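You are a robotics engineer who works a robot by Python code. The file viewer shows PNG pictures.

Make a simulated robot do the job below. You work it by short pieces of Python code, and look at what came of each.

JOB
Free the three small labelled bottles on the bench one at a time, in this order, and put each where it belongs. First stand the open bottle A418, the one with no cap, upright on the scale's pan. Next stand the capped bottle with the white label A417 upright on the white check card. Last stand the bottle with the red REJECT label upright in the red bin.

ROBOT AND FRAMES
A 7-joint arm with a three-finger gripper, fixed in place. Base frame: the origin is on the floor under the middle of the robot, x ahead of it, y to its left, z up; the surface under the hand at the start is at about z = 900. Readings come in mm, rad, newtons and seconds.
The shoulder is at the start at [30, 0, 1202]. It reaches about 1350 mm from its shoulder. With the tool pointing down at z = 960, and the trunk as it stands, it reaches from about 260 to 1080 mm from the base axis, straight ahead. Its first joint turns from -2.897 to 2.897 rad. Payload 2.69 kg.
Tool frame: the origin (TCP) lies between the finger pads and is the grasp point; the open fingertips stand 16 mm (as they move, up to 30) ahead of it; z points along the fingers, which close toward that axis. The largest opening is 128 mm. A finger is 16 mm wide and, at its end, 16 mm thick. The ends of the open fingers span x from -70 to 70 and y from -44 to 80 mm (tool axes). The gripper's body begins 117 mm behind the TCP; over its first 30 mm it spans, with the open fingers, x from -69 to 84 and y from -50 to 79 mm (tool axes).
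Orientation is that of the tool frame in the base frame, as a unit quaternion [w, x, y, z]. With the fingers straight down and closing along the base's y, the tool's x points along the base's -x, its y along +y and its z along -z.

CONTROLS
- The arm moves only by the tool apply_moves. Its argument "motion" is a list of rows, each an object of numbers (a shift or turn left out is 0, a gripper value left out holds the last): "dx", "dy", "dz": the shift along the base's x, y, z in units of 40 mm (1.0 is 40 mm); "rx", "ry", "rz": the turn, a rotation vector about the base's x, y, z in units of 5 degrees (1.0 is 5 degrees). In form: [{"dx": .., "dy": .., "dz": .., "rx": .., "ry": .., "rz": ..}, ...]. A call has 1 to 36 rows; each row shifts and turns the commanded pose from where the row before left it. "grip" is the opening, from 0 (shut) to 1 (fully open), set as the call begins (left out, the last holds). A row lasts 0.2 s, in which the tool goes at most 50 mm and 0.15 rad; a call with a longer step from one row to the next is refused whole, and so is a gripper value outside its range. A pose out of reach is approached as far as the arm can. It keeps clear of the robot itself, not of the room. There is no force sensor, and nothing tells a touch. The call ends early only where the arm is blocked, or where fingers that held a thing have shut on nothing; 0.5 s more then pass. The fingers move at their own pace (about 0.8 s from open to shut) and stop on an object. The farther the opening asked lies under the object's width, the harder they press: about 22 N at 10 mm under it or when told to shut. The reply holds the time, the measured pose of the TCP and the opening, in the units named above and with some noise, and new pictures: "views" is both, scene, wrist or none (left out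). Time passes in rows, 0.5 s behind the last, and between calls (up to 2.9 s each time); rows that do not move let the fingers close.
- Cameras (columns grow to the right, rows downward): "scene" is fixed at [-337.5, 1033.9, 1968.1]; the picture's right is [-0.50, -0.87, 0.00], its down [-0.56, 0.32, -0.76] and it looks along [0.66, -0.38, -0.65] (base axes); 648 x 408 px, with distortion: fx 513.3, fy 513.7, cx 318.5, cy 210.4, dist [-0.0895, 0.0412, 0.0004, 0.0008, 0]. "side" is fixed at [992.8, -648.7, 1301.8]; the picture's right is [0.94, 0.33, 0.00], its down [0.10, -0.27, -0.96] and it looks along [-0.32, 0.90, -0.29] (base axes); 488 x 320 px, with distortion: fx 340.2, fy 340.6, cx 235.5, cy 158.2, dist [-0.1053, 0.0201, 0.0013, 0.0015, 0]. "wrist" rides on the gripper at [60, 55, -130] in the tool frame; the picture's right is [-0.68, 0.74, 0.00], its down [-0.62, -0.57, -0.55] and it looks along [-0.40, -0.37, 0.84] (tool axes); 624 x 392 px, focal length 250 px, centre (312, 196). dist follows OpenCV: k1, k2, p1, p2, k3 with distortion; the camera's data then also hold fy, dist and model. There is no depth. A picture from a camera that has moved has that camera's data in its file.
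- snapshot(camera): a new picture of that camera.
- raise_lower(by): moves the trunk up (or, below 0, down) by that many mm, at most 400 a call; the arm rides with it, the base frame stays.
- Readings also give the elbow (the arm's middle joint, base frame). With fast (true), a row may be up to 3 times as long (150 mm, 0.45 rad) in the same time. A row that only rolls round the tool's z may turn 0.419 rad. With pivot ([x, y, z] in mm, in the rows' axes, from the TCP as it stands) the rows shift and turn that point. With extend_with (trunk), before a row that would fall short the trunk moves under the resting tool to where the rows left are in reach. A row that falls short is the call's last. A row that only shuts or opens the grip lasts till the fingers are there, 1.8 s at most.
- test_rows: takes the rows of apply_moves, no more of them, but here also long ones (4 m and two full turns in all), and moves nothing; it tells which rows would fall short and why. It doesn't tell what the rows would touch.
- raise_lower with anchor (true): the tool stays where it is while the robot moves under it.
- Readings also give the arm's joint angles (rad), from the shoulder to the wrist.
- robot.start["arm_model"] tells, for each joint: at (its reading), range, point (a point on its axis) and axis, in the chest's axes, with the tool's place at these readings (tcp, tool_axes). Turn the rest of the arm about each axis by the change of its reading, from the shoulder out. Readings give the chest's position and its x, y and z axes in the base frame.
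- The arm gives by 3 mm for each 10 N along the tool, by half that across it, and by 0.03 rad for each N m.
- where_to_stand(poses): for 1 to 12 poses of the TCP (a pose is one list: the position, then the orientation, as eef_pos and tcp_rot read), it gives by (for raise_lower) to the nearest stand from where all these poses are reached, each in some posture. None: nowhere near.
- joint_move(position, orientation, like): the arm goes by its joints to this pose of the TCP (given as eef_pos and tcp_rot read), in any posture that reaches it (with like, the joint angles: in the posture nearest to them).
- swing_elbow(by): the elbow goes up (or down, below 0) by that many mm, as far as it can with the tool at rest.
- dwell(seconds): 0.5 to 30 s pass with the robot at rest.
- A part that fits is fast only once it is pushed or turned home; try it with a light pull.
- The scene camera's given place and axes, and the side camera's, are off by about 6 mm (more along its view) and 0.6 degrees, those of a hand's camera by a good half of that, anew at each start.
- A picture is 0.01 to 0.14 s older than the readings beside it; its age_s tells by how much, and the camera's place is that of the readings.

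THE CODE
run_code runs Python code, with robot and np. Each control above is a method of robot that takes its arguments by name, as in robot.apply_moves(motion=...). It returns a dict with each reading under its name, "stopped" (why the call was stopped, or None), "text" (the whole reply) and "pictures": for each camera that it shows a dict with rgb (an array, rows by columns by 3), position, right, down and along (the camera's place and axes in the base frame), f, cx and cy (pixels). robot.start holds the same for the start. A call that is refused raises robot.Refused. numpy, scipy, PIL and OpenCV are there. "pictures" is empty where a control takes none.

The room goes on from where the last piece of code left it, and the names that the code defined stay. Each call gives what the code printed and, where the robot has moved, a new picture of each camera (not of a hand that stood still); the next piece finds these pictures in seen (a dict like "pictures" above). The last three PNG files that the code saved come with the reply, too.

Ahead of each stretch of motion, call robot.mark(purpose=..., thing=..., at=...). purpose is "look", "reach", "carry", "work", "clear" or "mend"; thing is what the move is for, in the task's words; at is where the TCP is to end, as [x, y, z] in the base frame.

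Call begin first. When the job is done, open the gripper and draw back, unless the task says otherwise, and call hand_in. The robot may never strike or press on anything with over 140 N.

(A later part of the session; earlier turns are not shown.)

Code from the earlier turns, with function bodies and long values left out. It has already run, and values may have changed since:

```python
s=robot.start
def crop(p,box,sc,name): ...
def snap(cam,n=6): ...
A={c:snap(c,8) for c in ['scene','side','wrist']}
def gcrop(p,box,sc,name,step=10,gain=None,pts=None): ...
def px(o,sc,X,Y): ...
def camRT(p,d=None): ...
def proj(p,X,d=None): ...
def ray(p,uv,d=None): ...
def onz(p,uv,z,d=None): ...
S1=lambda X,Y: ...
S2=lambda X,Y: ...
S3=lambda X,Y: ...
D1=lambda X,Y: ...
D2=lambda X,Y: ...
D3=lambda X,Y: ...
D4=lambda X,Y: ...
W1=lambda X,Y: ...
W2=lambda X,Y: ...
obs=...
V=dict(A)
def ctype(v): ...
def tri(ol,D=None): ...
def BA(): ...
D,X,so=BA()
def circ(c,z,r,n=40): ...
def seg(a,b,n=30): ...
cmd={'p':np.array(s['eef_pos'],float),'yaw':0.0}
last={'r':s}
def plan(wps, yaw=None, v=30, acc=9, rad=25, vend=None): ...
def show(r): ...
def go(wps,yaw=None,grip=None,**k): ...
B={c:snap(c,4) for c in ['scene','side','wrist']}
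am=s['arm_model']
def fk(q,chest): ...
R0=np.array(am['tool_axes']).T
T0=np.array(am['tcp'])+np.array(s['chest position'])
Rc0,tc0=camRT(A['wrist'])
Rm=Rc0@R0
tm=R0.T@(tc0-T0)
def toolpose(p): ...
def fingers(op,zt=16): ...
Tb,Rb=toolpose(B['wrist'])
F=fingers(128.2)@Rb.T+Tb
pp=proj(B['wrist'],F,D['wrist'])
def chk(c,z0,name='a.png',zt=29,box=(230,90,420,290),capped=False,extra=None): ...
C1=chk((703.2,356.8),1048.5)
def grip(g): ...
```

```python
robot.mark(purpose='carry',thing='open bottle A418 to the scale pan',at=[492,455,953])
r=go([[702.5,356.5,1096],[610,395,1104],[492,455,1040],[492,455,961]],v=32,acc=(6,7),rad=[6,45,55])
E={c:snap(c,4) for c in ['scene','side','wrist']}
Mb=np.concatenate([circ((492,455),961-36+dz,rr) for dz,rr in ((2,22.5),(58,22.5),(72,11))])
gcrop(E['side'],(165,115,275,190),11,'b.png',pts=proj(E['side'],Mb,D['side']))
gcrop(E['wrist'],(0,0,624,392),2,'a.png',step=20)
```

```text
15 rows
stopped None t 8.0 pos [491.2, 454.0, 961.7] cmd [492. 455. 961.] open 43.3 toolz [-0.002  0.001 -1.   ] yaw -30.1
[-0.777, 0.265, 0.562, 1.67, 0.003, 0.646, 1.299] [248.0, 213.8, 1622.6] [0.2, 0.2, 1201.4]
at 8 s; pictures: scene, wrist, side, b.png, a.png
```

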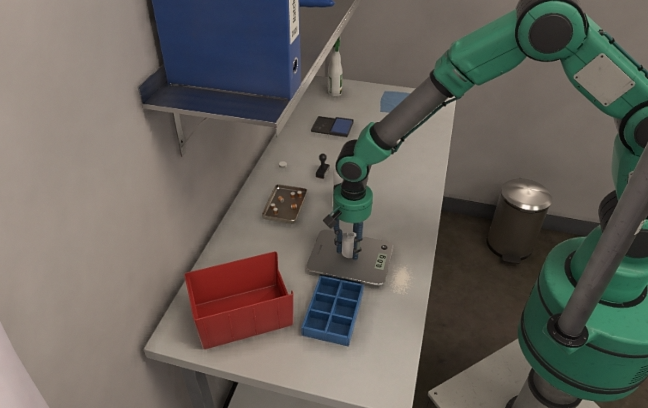

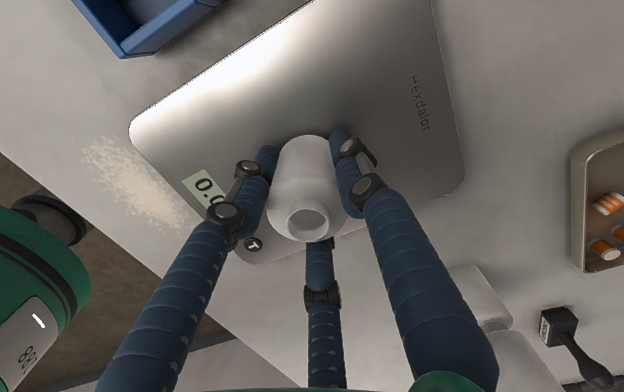

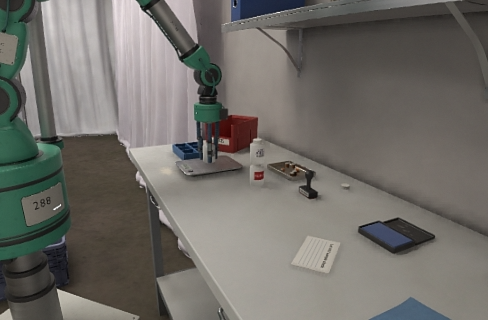

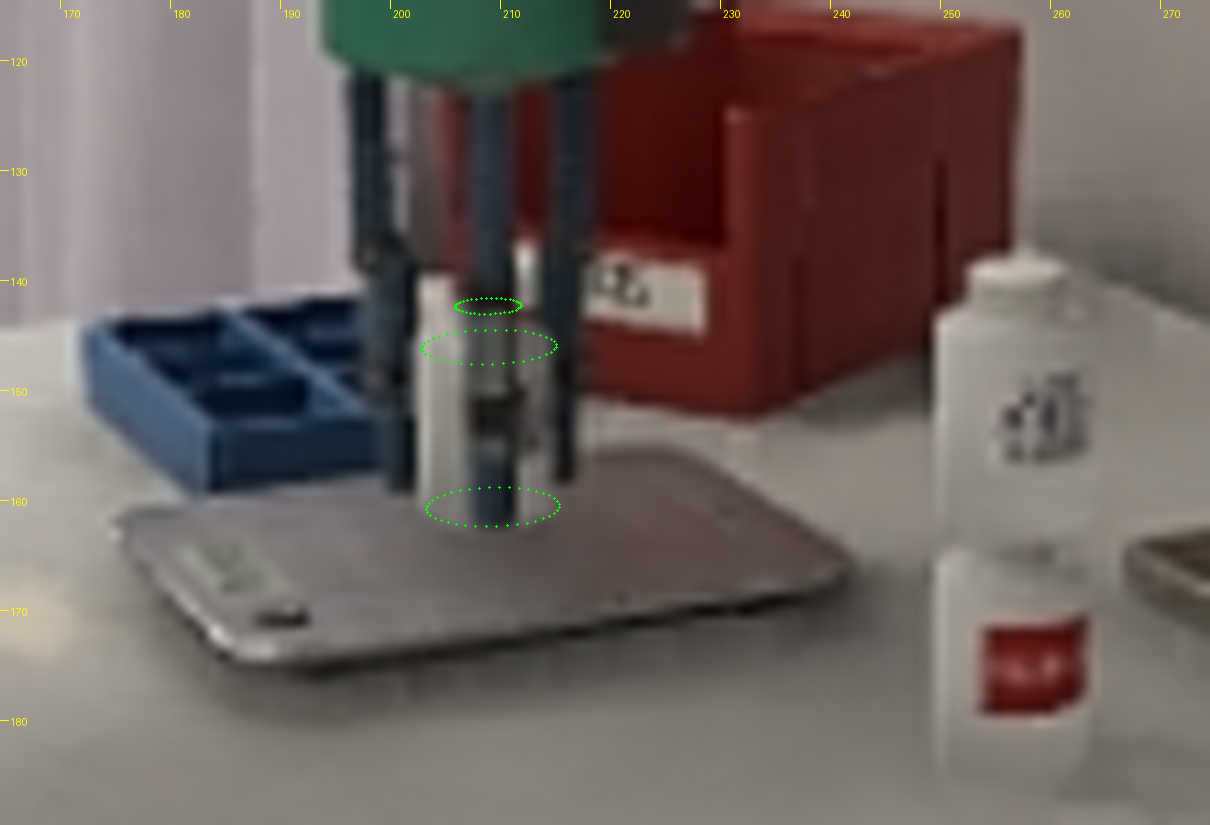

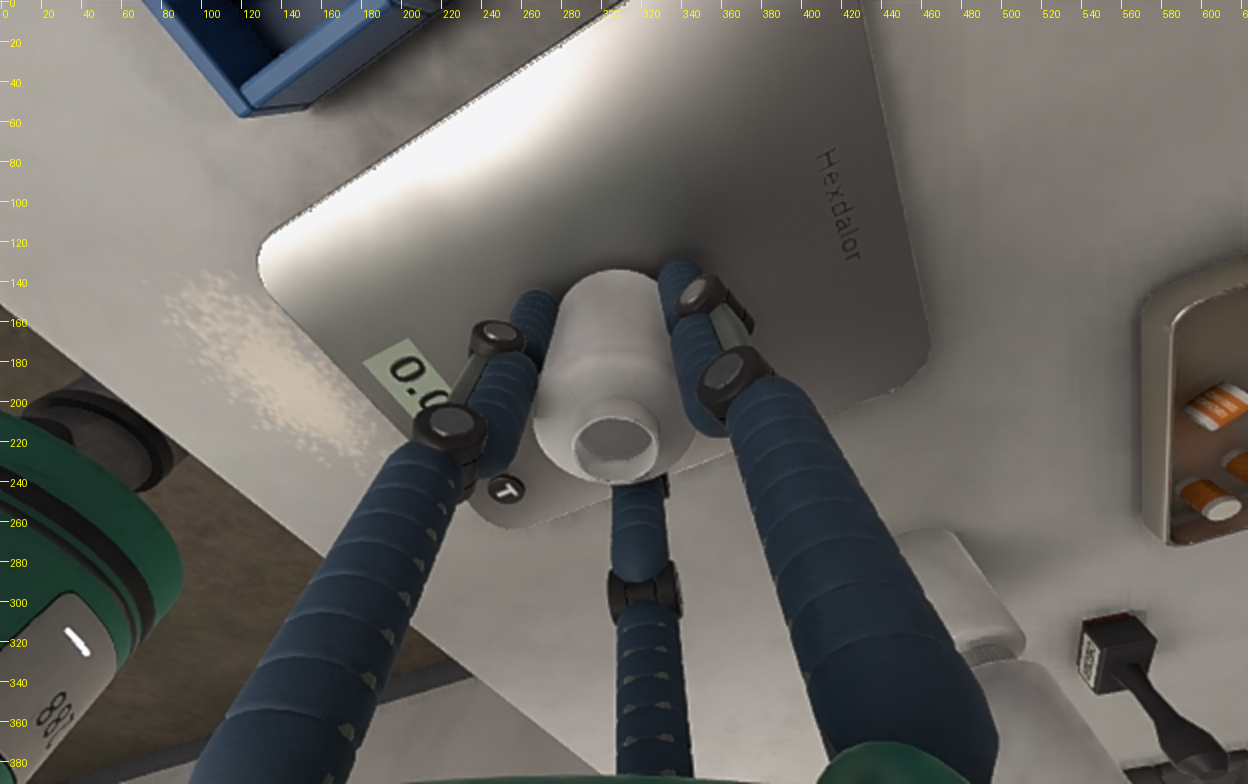

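```python
V['wB']=B['wrist'];V['wC']=C1;V['wE']=E['wrist']
gcrop(E['wrist'],(170,160,280,270),8,'a.png')
gcrop(C1,(30,0,140,90),8,'b.png')
gcrop(A['scene'],(360,235,400,275),20,'c.png')
ol=obs['tare']+[('wB',px((130,45),8,139,139)),('wE',px((0,0),2,506,489))]
Xt=tri(ol,D);print(Xt,[(proj(V[c],Xt,D[ctype(c)])[0]-uv).round(1) for c,uv in ol])
ol=[S2(1198,288),('wE',px((0,0),2,408,339))];print(tri(ol,D))
ol=[S2(1251,300),('wE',px((0,0),2,363,363))];print(tri(ol,D))
```

```text
[465.216 352.626 917.918] [array([-0. ,  0.7]), array([0.4, 0.2]), array([ 0. , -0.9]), array([-0.6,  0.5]), array([0.5, 2.6])]
[413.273 421.758 917.439]
[396.073 404.036 915.974]
at 8 s; pictures: a.png, b.png, c.png
```

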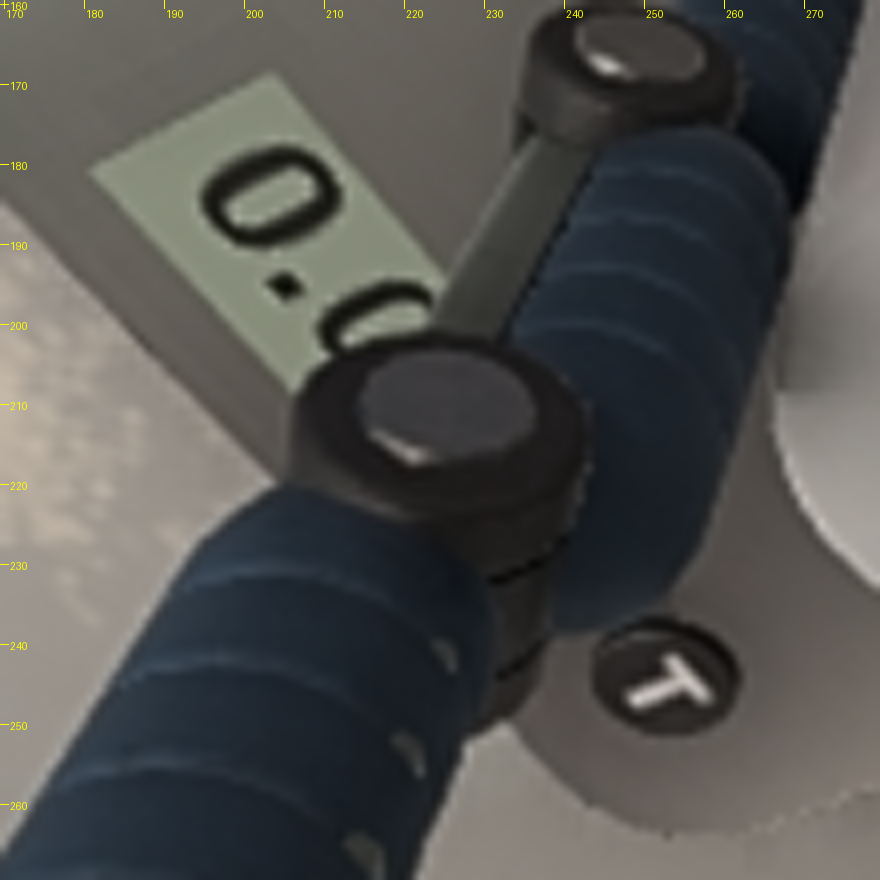

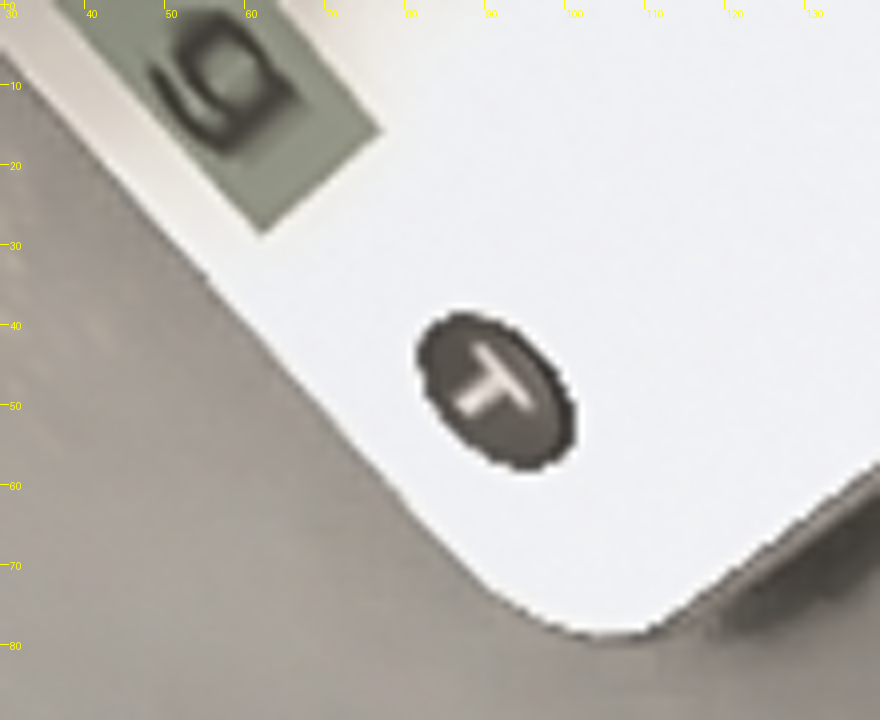

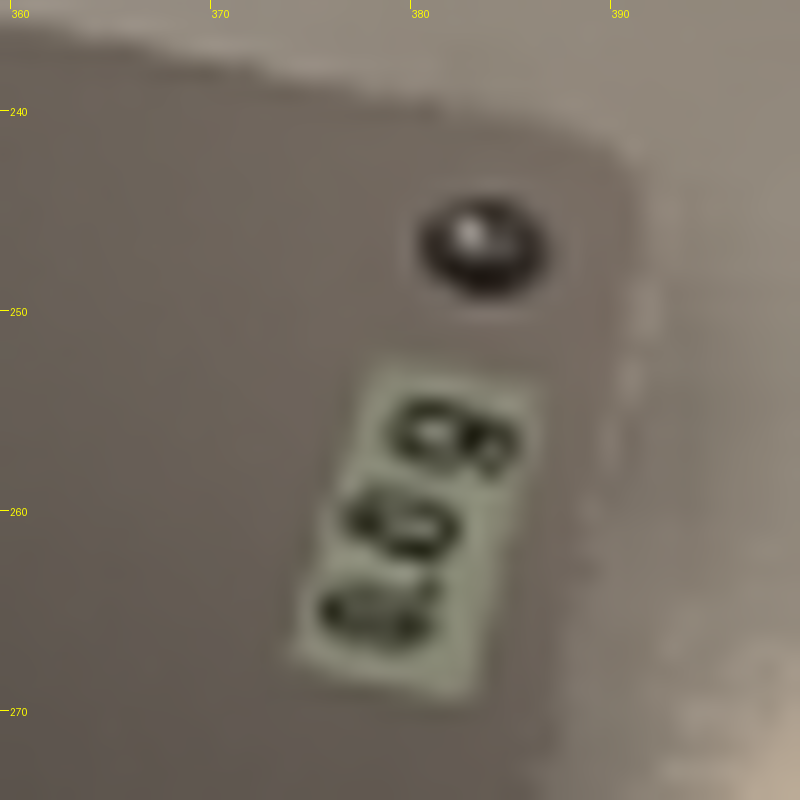

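```python
robot.mark(purpose='carry',thing='open bottle A418 to the scale pan',at=[492,455,951])
r=go([[492,455,951]],v=6,acc=5)
p=snap('wrist',2); gcrop(p,(170,120,390,280),5,'a.png')
gcrop(snap('scene',3),(320,220,400,285),12,'b.png')
```

```text
3 rows
stopped None t 8.9 pos [493.0, 454.4, 952.4] cmd [492. 455. 951.] open 43.3 toolz [-0.002  0.001 -1.   ] yaw -30.1
[-0.777, 0.278, 0.567, 1.667, 0.003, 0.632, 1.299] [251.2, 218.1, 1614.7] [0.1, 0.1, 1201.5]
at 9 s; pictures: scene, wrist, side, a.png, b.png
```

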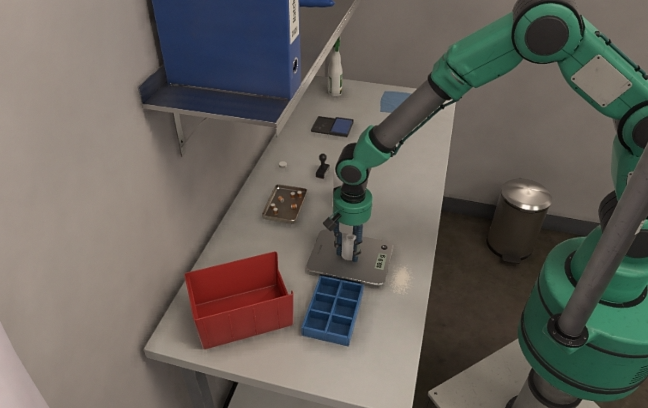

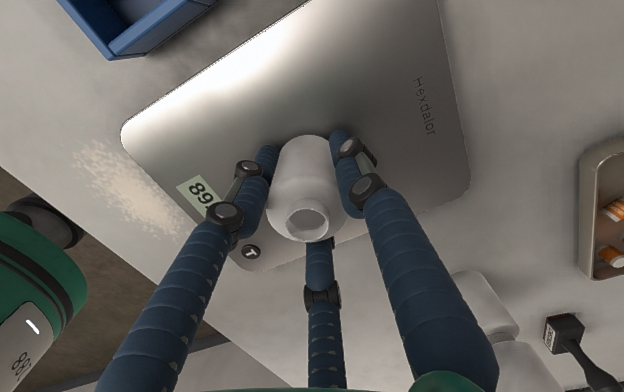

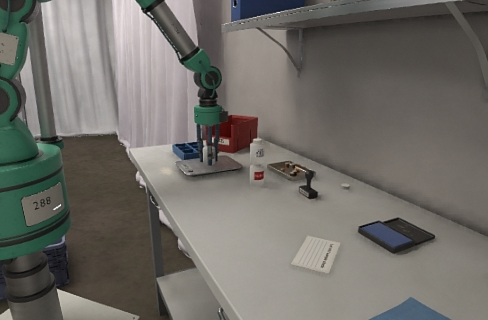

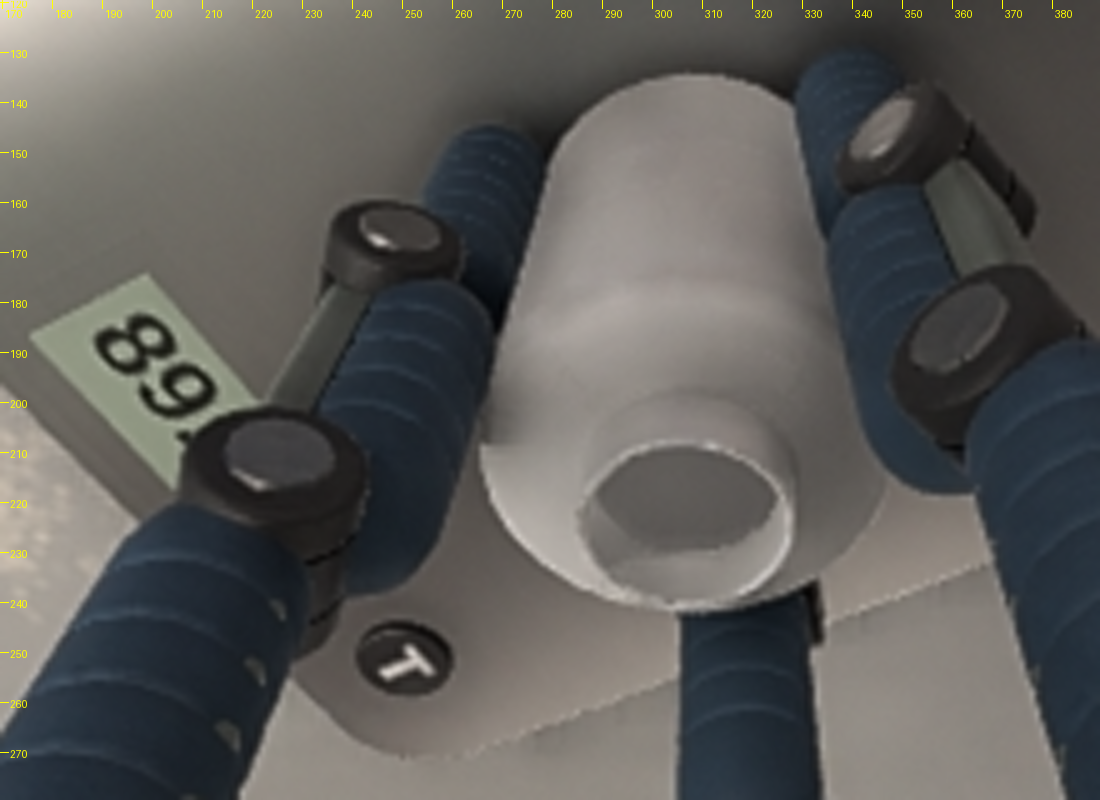

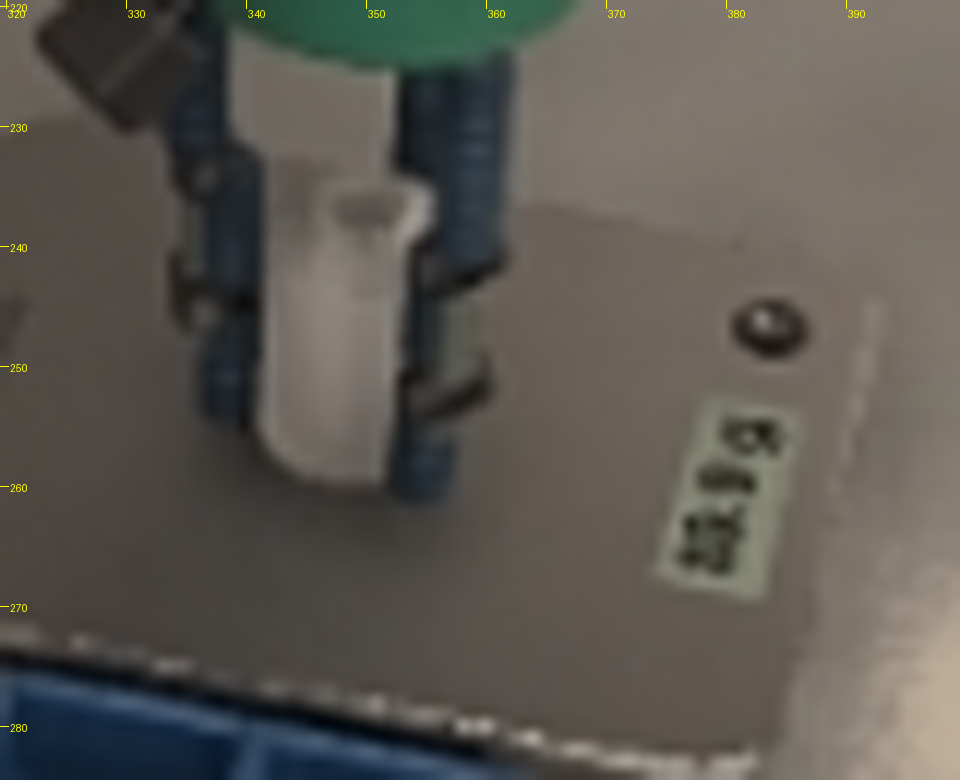

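```python
robot.mark(purpose='clear',thing='open bottle A418',at=[492,455,1040])
r=grip(0.66)
c0=(703.0,356.8)
M2=np.concatenate([circ(c0,z0+dz,rr,60) for z0 in (901,974.5) for dz,rr in ((2,22.5),(58,22.5),(73.5,13))])
gcrop(C1,(275,85,345,165),12,'a.png',pts=proj(C1,M2,D['wrist']),gain=(60,200))
gcrop(E['wrist'],(435,250,585,392),7,'b.png',pts=proj(E['wrist'],M2,D['wrist']),gain=(40,200))
gcrop(E['side'],(238,130,278,190),14,'c.png',pts=proj(E['side'],M2,D['side']),gain=(60,190))
```

```text
stopped None t 10.1 pos [493.2, 454.5, 951.9] cmd [492. 455. 951.] open 84.4 toolz [-0.004 -0.001 -1.   ] yaw -30.1
[-0.777, 0.278, 0.567, 1.665, 0.002, 0.632, 1.3] [251.2, 218.1, 1614.7] [0.2, 0.2, 1201.4]
at 10 s; pictures: scene, wrist, side, a.png, b.png, c.png
```

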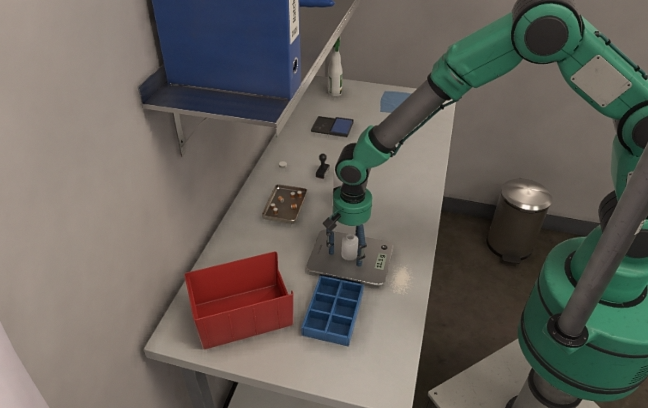

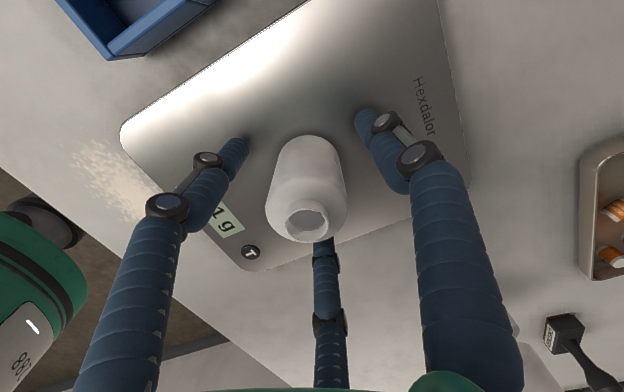

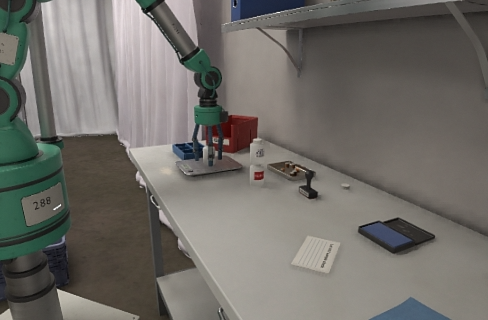

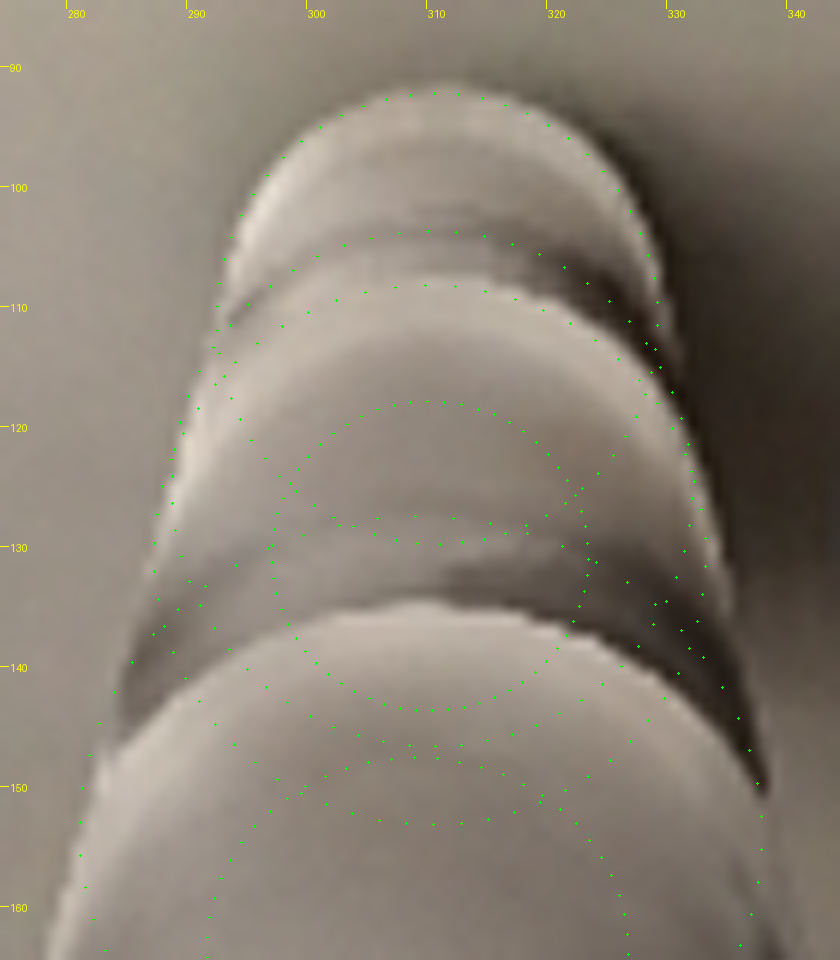

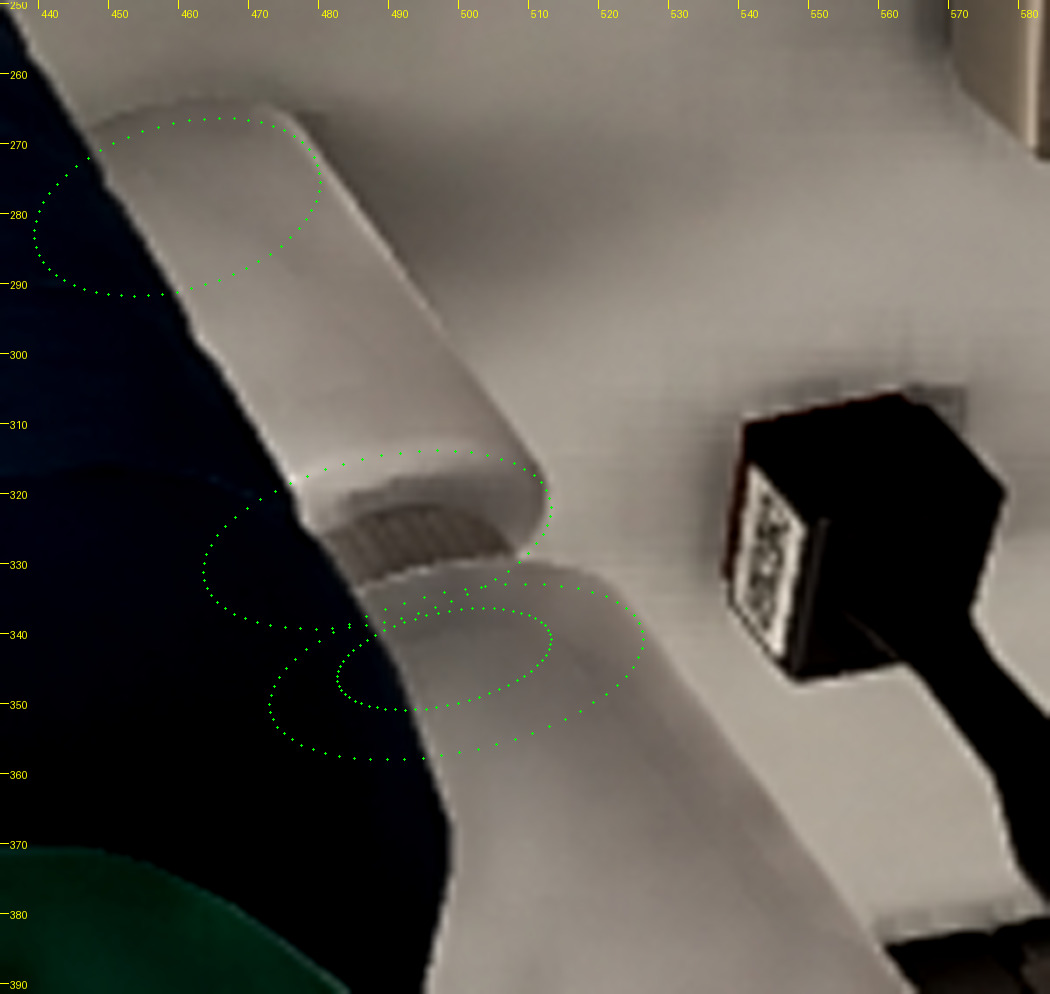

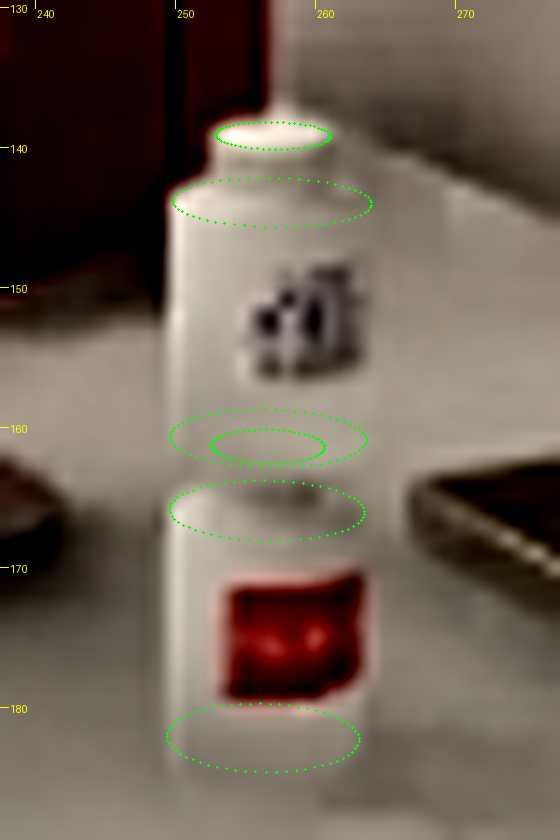

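```python
robot.mark(purpose='reach',thing='capped bottle A417',at=[703.2,356.9,1011])
r=go([[492,455,1070],[620,380,1086],[703.2,356.9,1080],[703.2,356.9,1011]],v=34,acc=(10,7),rad=[50,40,34])
C3=chk((703.0,356.8),974,zt=27,capped=True)
gcrop(snap('side',3),(230,110,290,190),12,'b.png')
```

```text
16 rows
stopped None t 13.8 pos [703.1, 357.0, 1011.4] cmd [ 703.2  356.9 1011. ] open 84.4 toolz [-0.002  0.001 -1.   ] yaw -30.1
[-0.487, 0.421, 0.45, 1.426, 0.0, 0.845, 1.011] [339.9, 164.7, 1596.1] [0.1, 0.0, 1201.5]
tool from cam [ 702.857  357.116 1010.861]
at 14 s; pictures: scene, wrist, side, a.png, b.png
```

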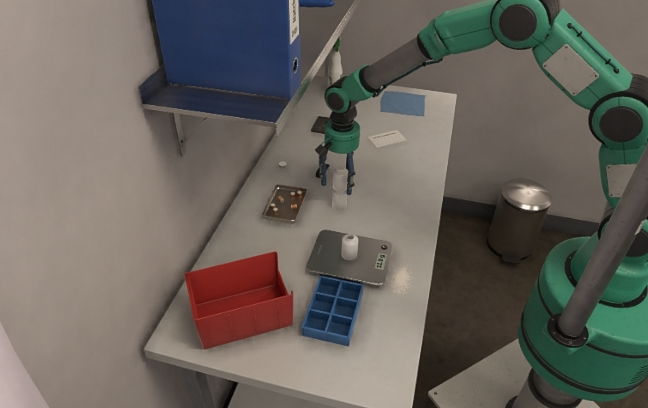

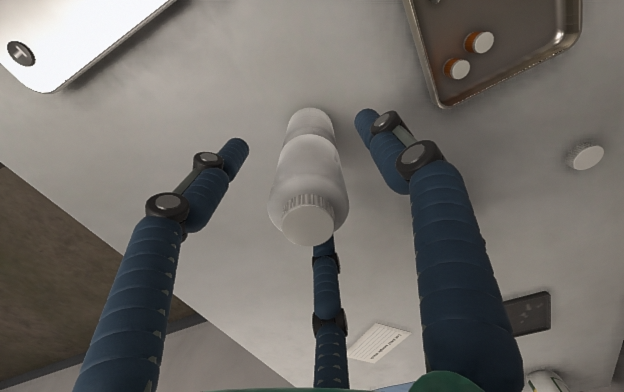

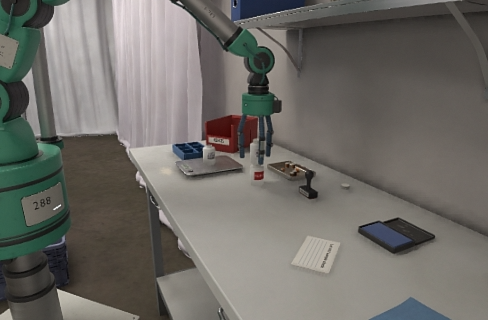

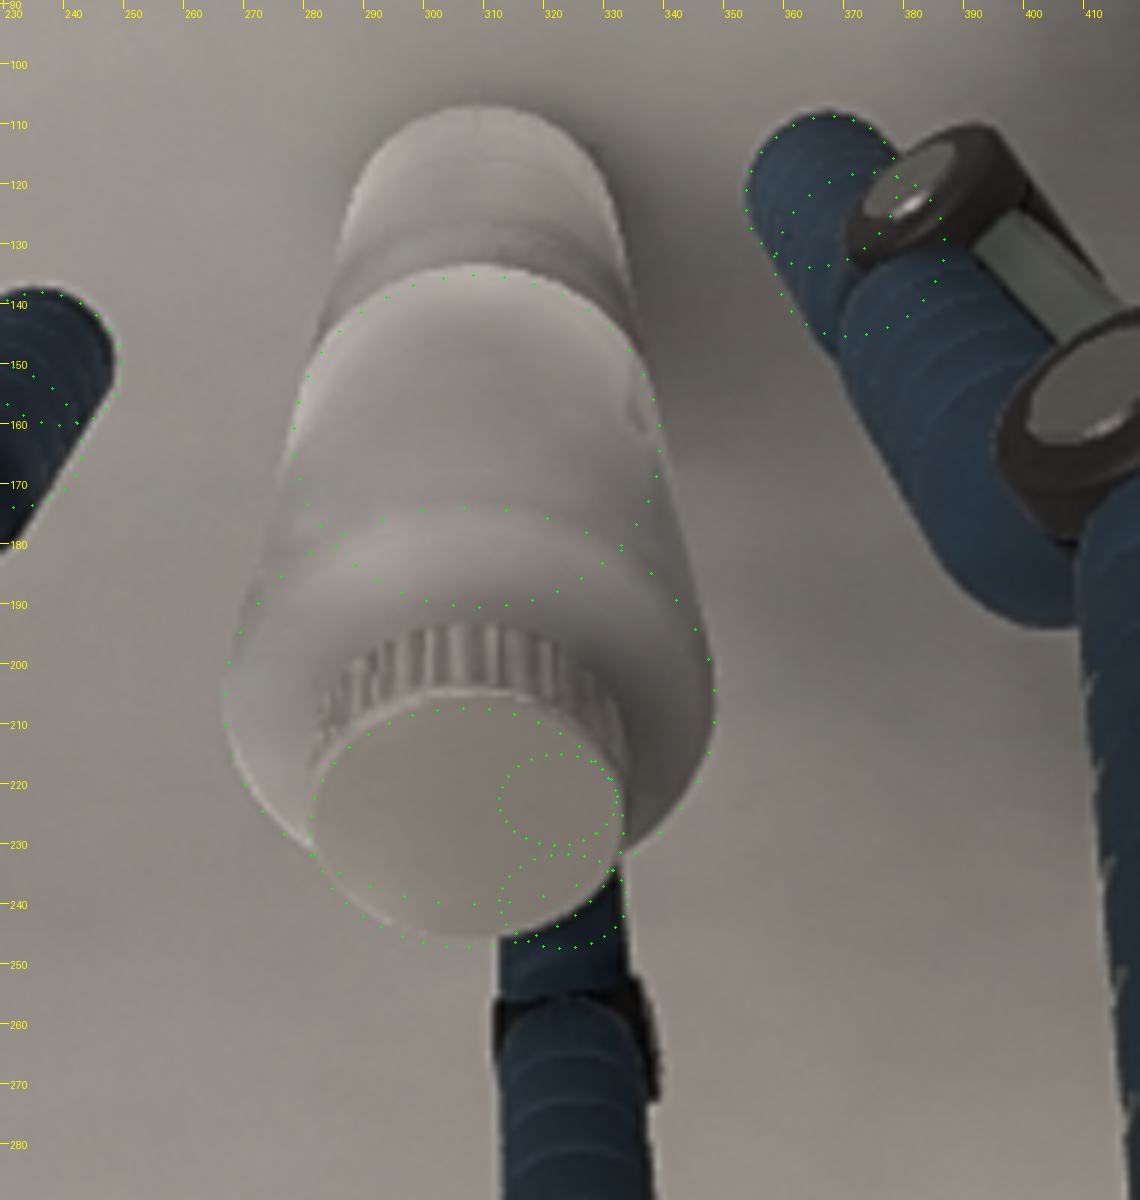

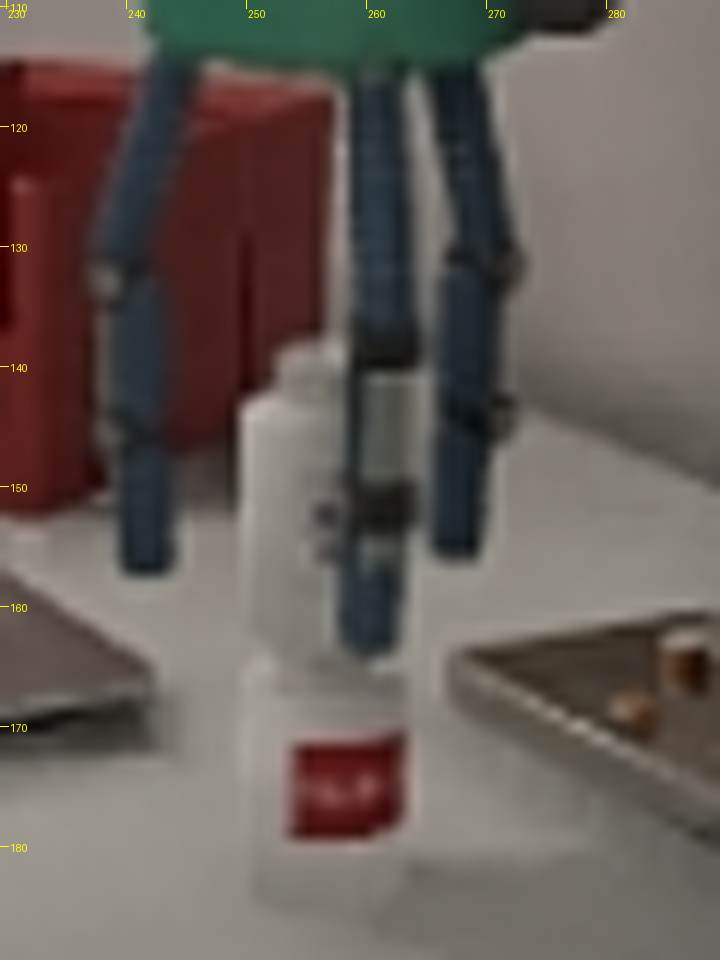

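```python
r=grip(0.28)
gcrop(seen['wrist'],(230,90,420,290),5,'a.png')
print(robot.test_rows(motion=plan([[703.2,356.9,1050],[942,-2,1020],[942,-2,946]],v=38,acc=(8,7),rad=[20,50])[0])['text'])
```

```text
stopped None t 15.0 pos [702.9, 356.4, 1011.2] cmd [ 703.2  356.9 1011. ] open 42.7 toolz [-0.004 -0.001 -1.   ] yaw -30.1
[-0.485, 0.421, 0.452, 1.428, 0.0, 0.845, 1.011] [339.7, 166.4, 1597.0] [0.2, 0.2, 1201.4]
every row is in reach
at 15 s; pictures: scene, wrist, side, a.png
```

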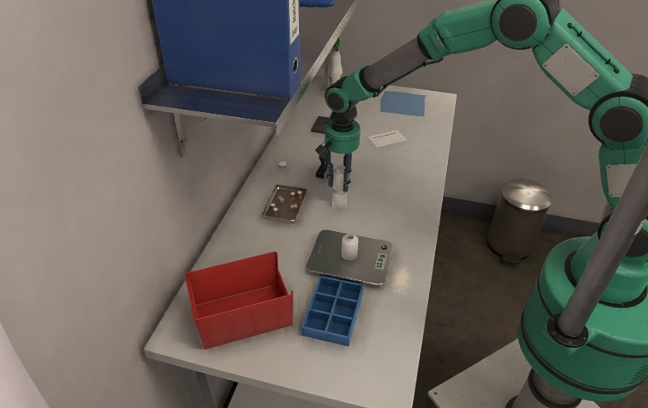

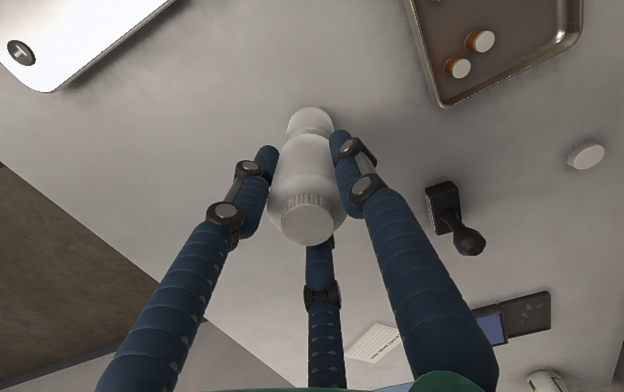

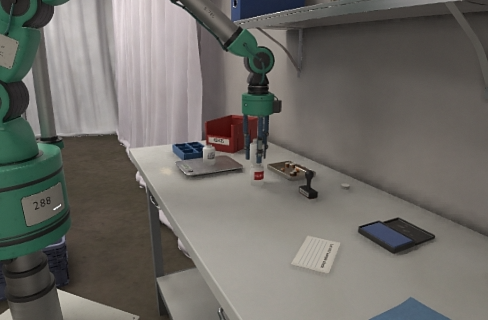

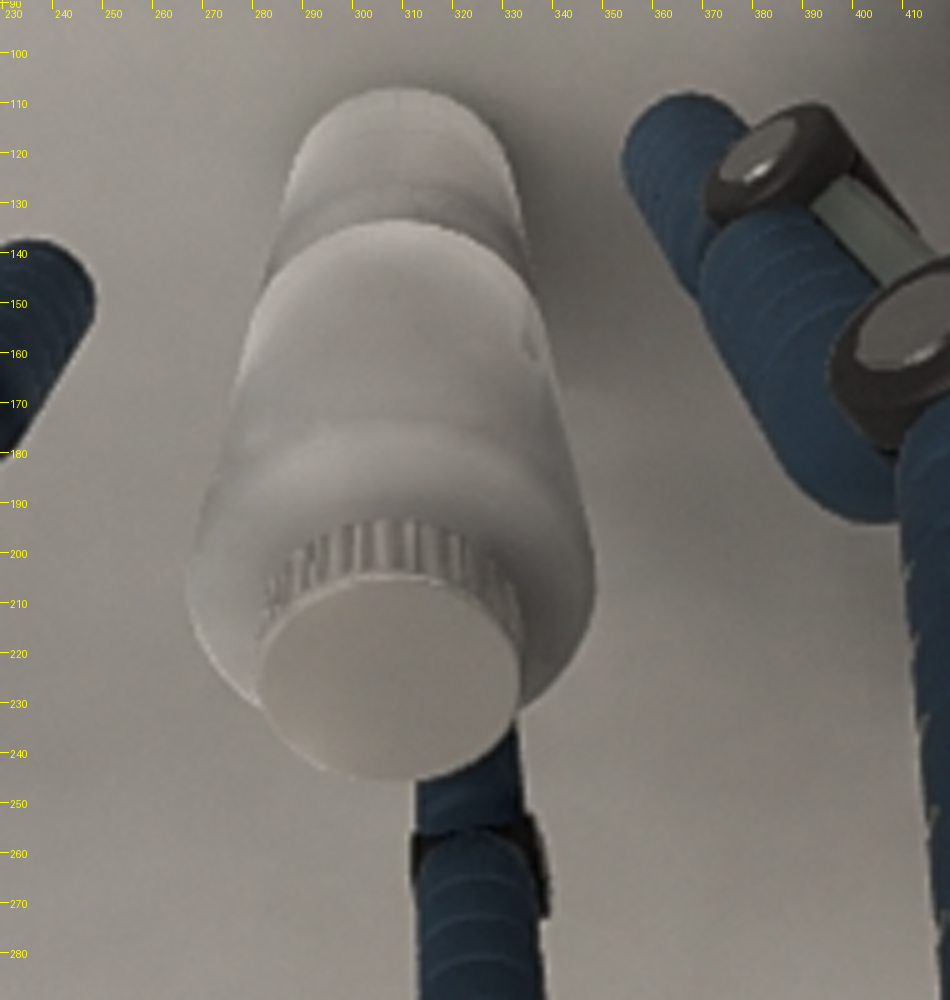

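```python
robot.mark(purpose='carry',thing='capped bottle A417 to the white check card',at=[942,-2,938])
r=go([[703.2,356.9,1050],[942,-2,1020],[942,-2,947]],v=38,acc=(8,7),rad=[20,50])
G={c:snap(c,3) for c in ['scene','side','wrist']}
cp=np.array([[*X[k][:2],900.5] for k in ['c1','c2','c3','c4']])
gcrop(G['wrist'],(170,40,470,300),4,'a.png',pts=proj(G['wrist'],cp,D['wrist']),step=20)
Mb=np.concatenate([circ((942,-2),947-37.5+dz,rr) for dz,rr in ((1,22),(58,22.5),(73.5,13))])
gcrop(G['side'],(275,190,365,280),11,'b.png',pts=proj(G['side'],Mb,D['side']))
```

```text
19 rows
stopped None t 19.3 pos [941.8, -5.1, 946.8] cmd [942.  -2. 947.] open 42.7 toolz [-0.004 -0.001 -1.   ] yaw -30.1
[0.003, 0.789, 0.337, 1.035, 0.0, 0.981, 0.52] [494.7, -3.6, 1470.9] [0.2, 0.1, 1201.5]
at 19 s; pictures: scene, wrist, side, a.png, b.png
```

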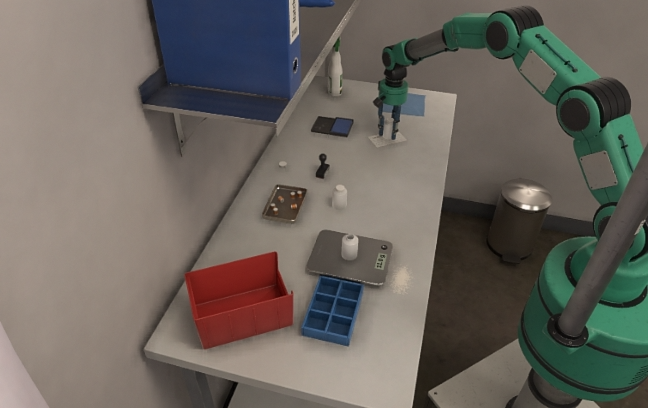

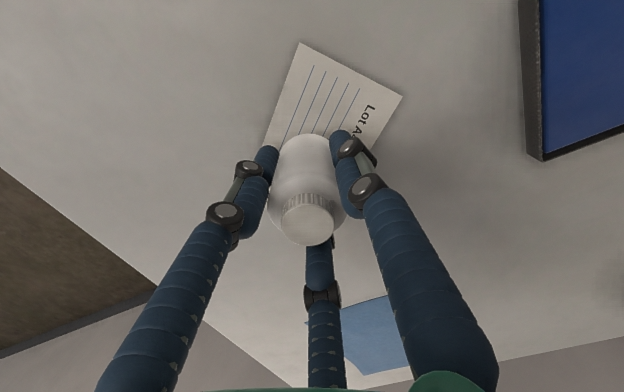

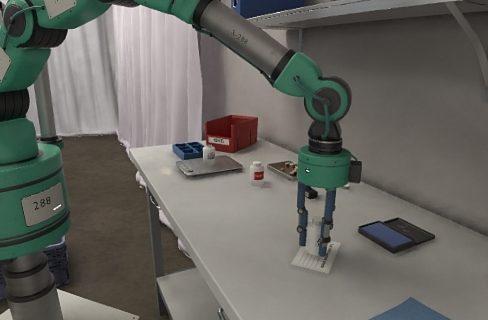

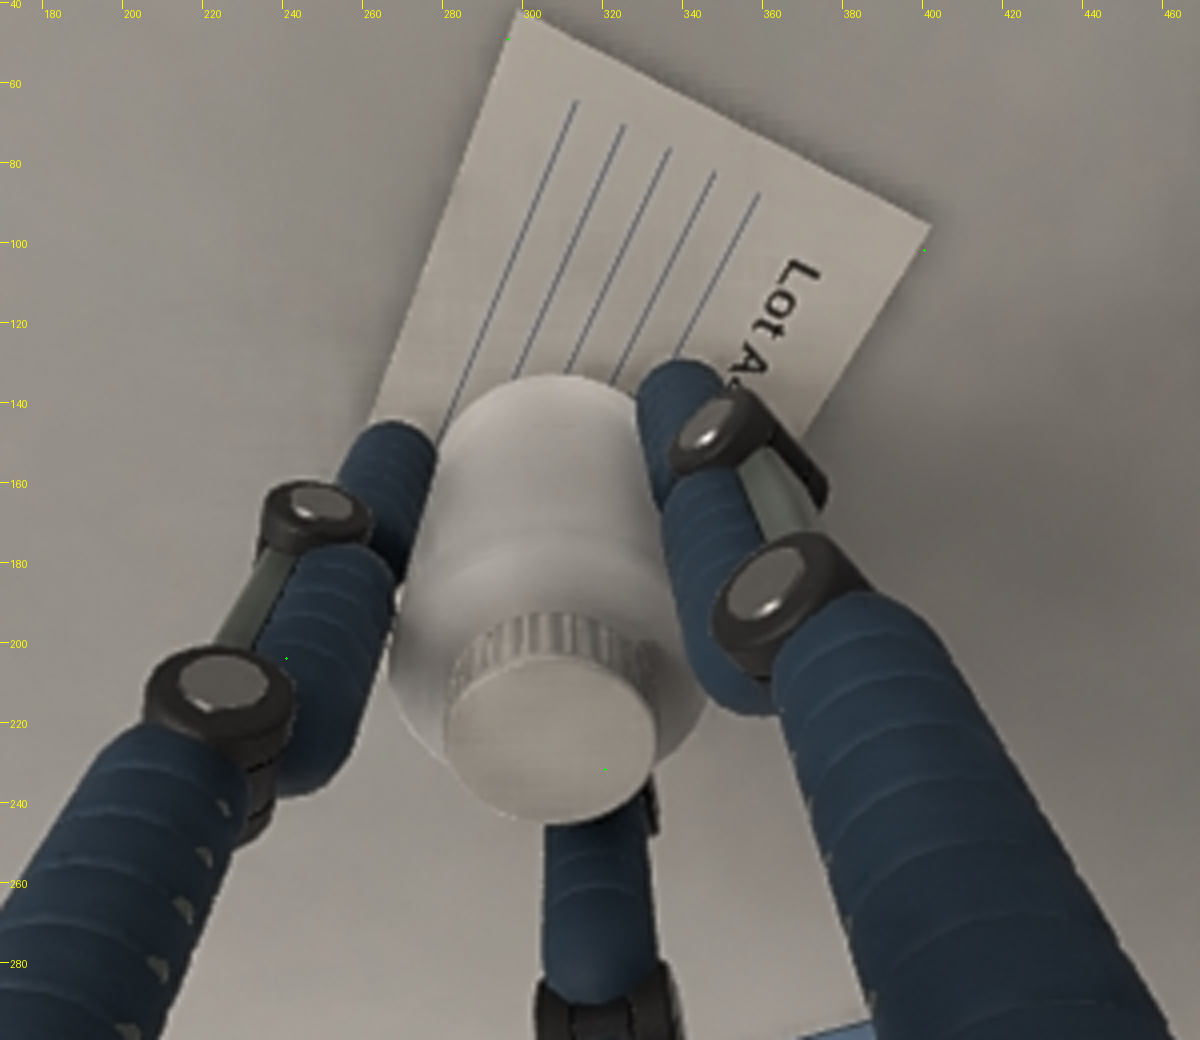

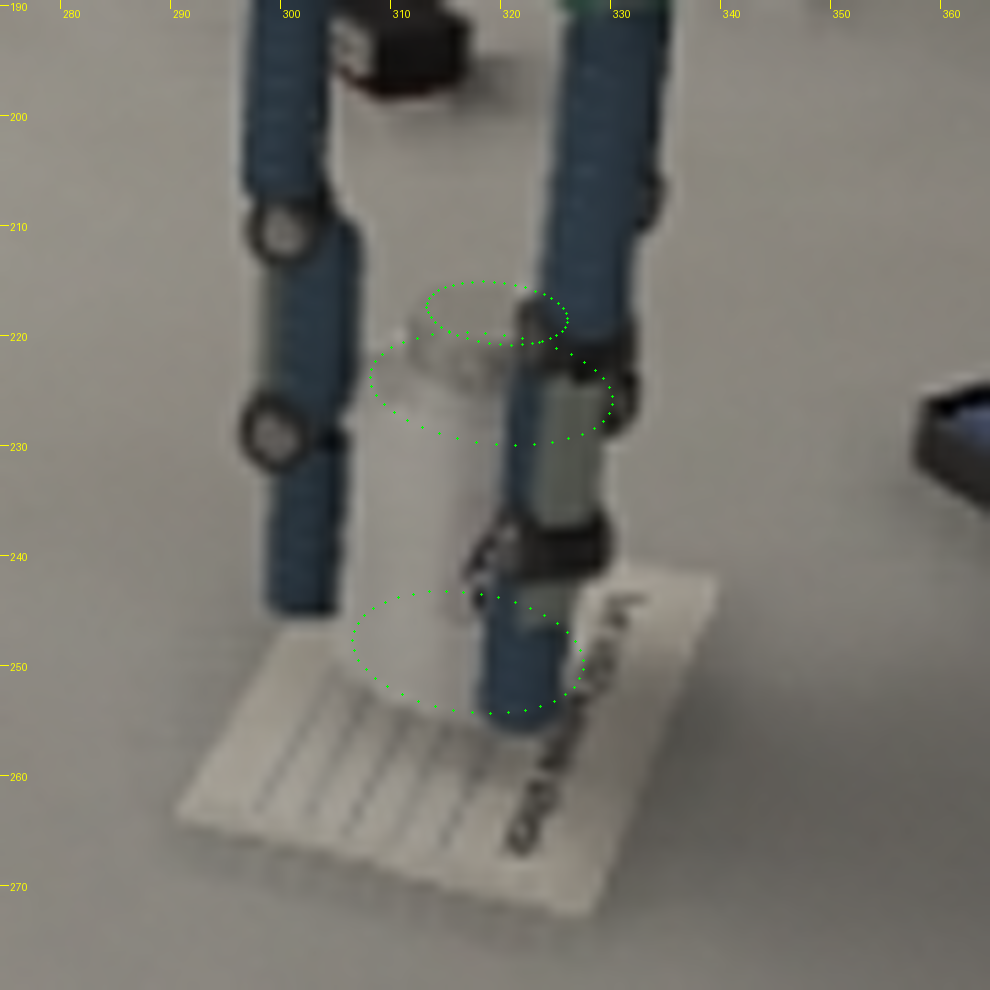

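```python
V['wG']=G['wrist']
for k,uv in (('c4',px((170,40),4,518,9)),('c1',px((170,40),4,933,226))):
    print(k,tri([o for o in obs[k] if o[0]=='side']+[('wG',uv)],D),onz(G['wrist'],uv,900.5,D['wrist']))
robot.mark(purpose='carry',thing='capped bottle A417 to the white check card',at=[944,1,937.5])
r=go([[944,1,942],[944,1,937.5]],v=6,acc=5,rad=2)
H={c:snap(c,3) for c in ['side','wrist']}
gcrop(H['wrist'],(170,40,470,300),4,'a.png',step=20)
gcrop(H['side'],(275,190,365,280),11,'b.png')
print(fk(r['joint angles'],np.array(r['chest position']))[0],toolpose(H['wrist'])[0])
```

```text
c4 [911.755  69.678 899.67 ] [911.843  69.715 900.5  ]
c1 [987.392  60.642 899.844] [986.897  60.663 900.5  ]
3 rows
stopped None t 20.0 pos [942.8, -0.7, 939.0] cmd [944.    1.  937.5] open 42.7 toolz [-0.002 -0.001 -1.   ] yaw -30.1
[0.0, 0.803, 0.337, 1.026, -0.002, 0.976, 0.525] [497.3, -0.2, 1462.2] [0.2, 0.1, 1201.4]
[944.096  -0.416 939.278] [942.46    1.828 938.177]
at 20 s; pictures: scene, wrist, side, a.png, b.png
```

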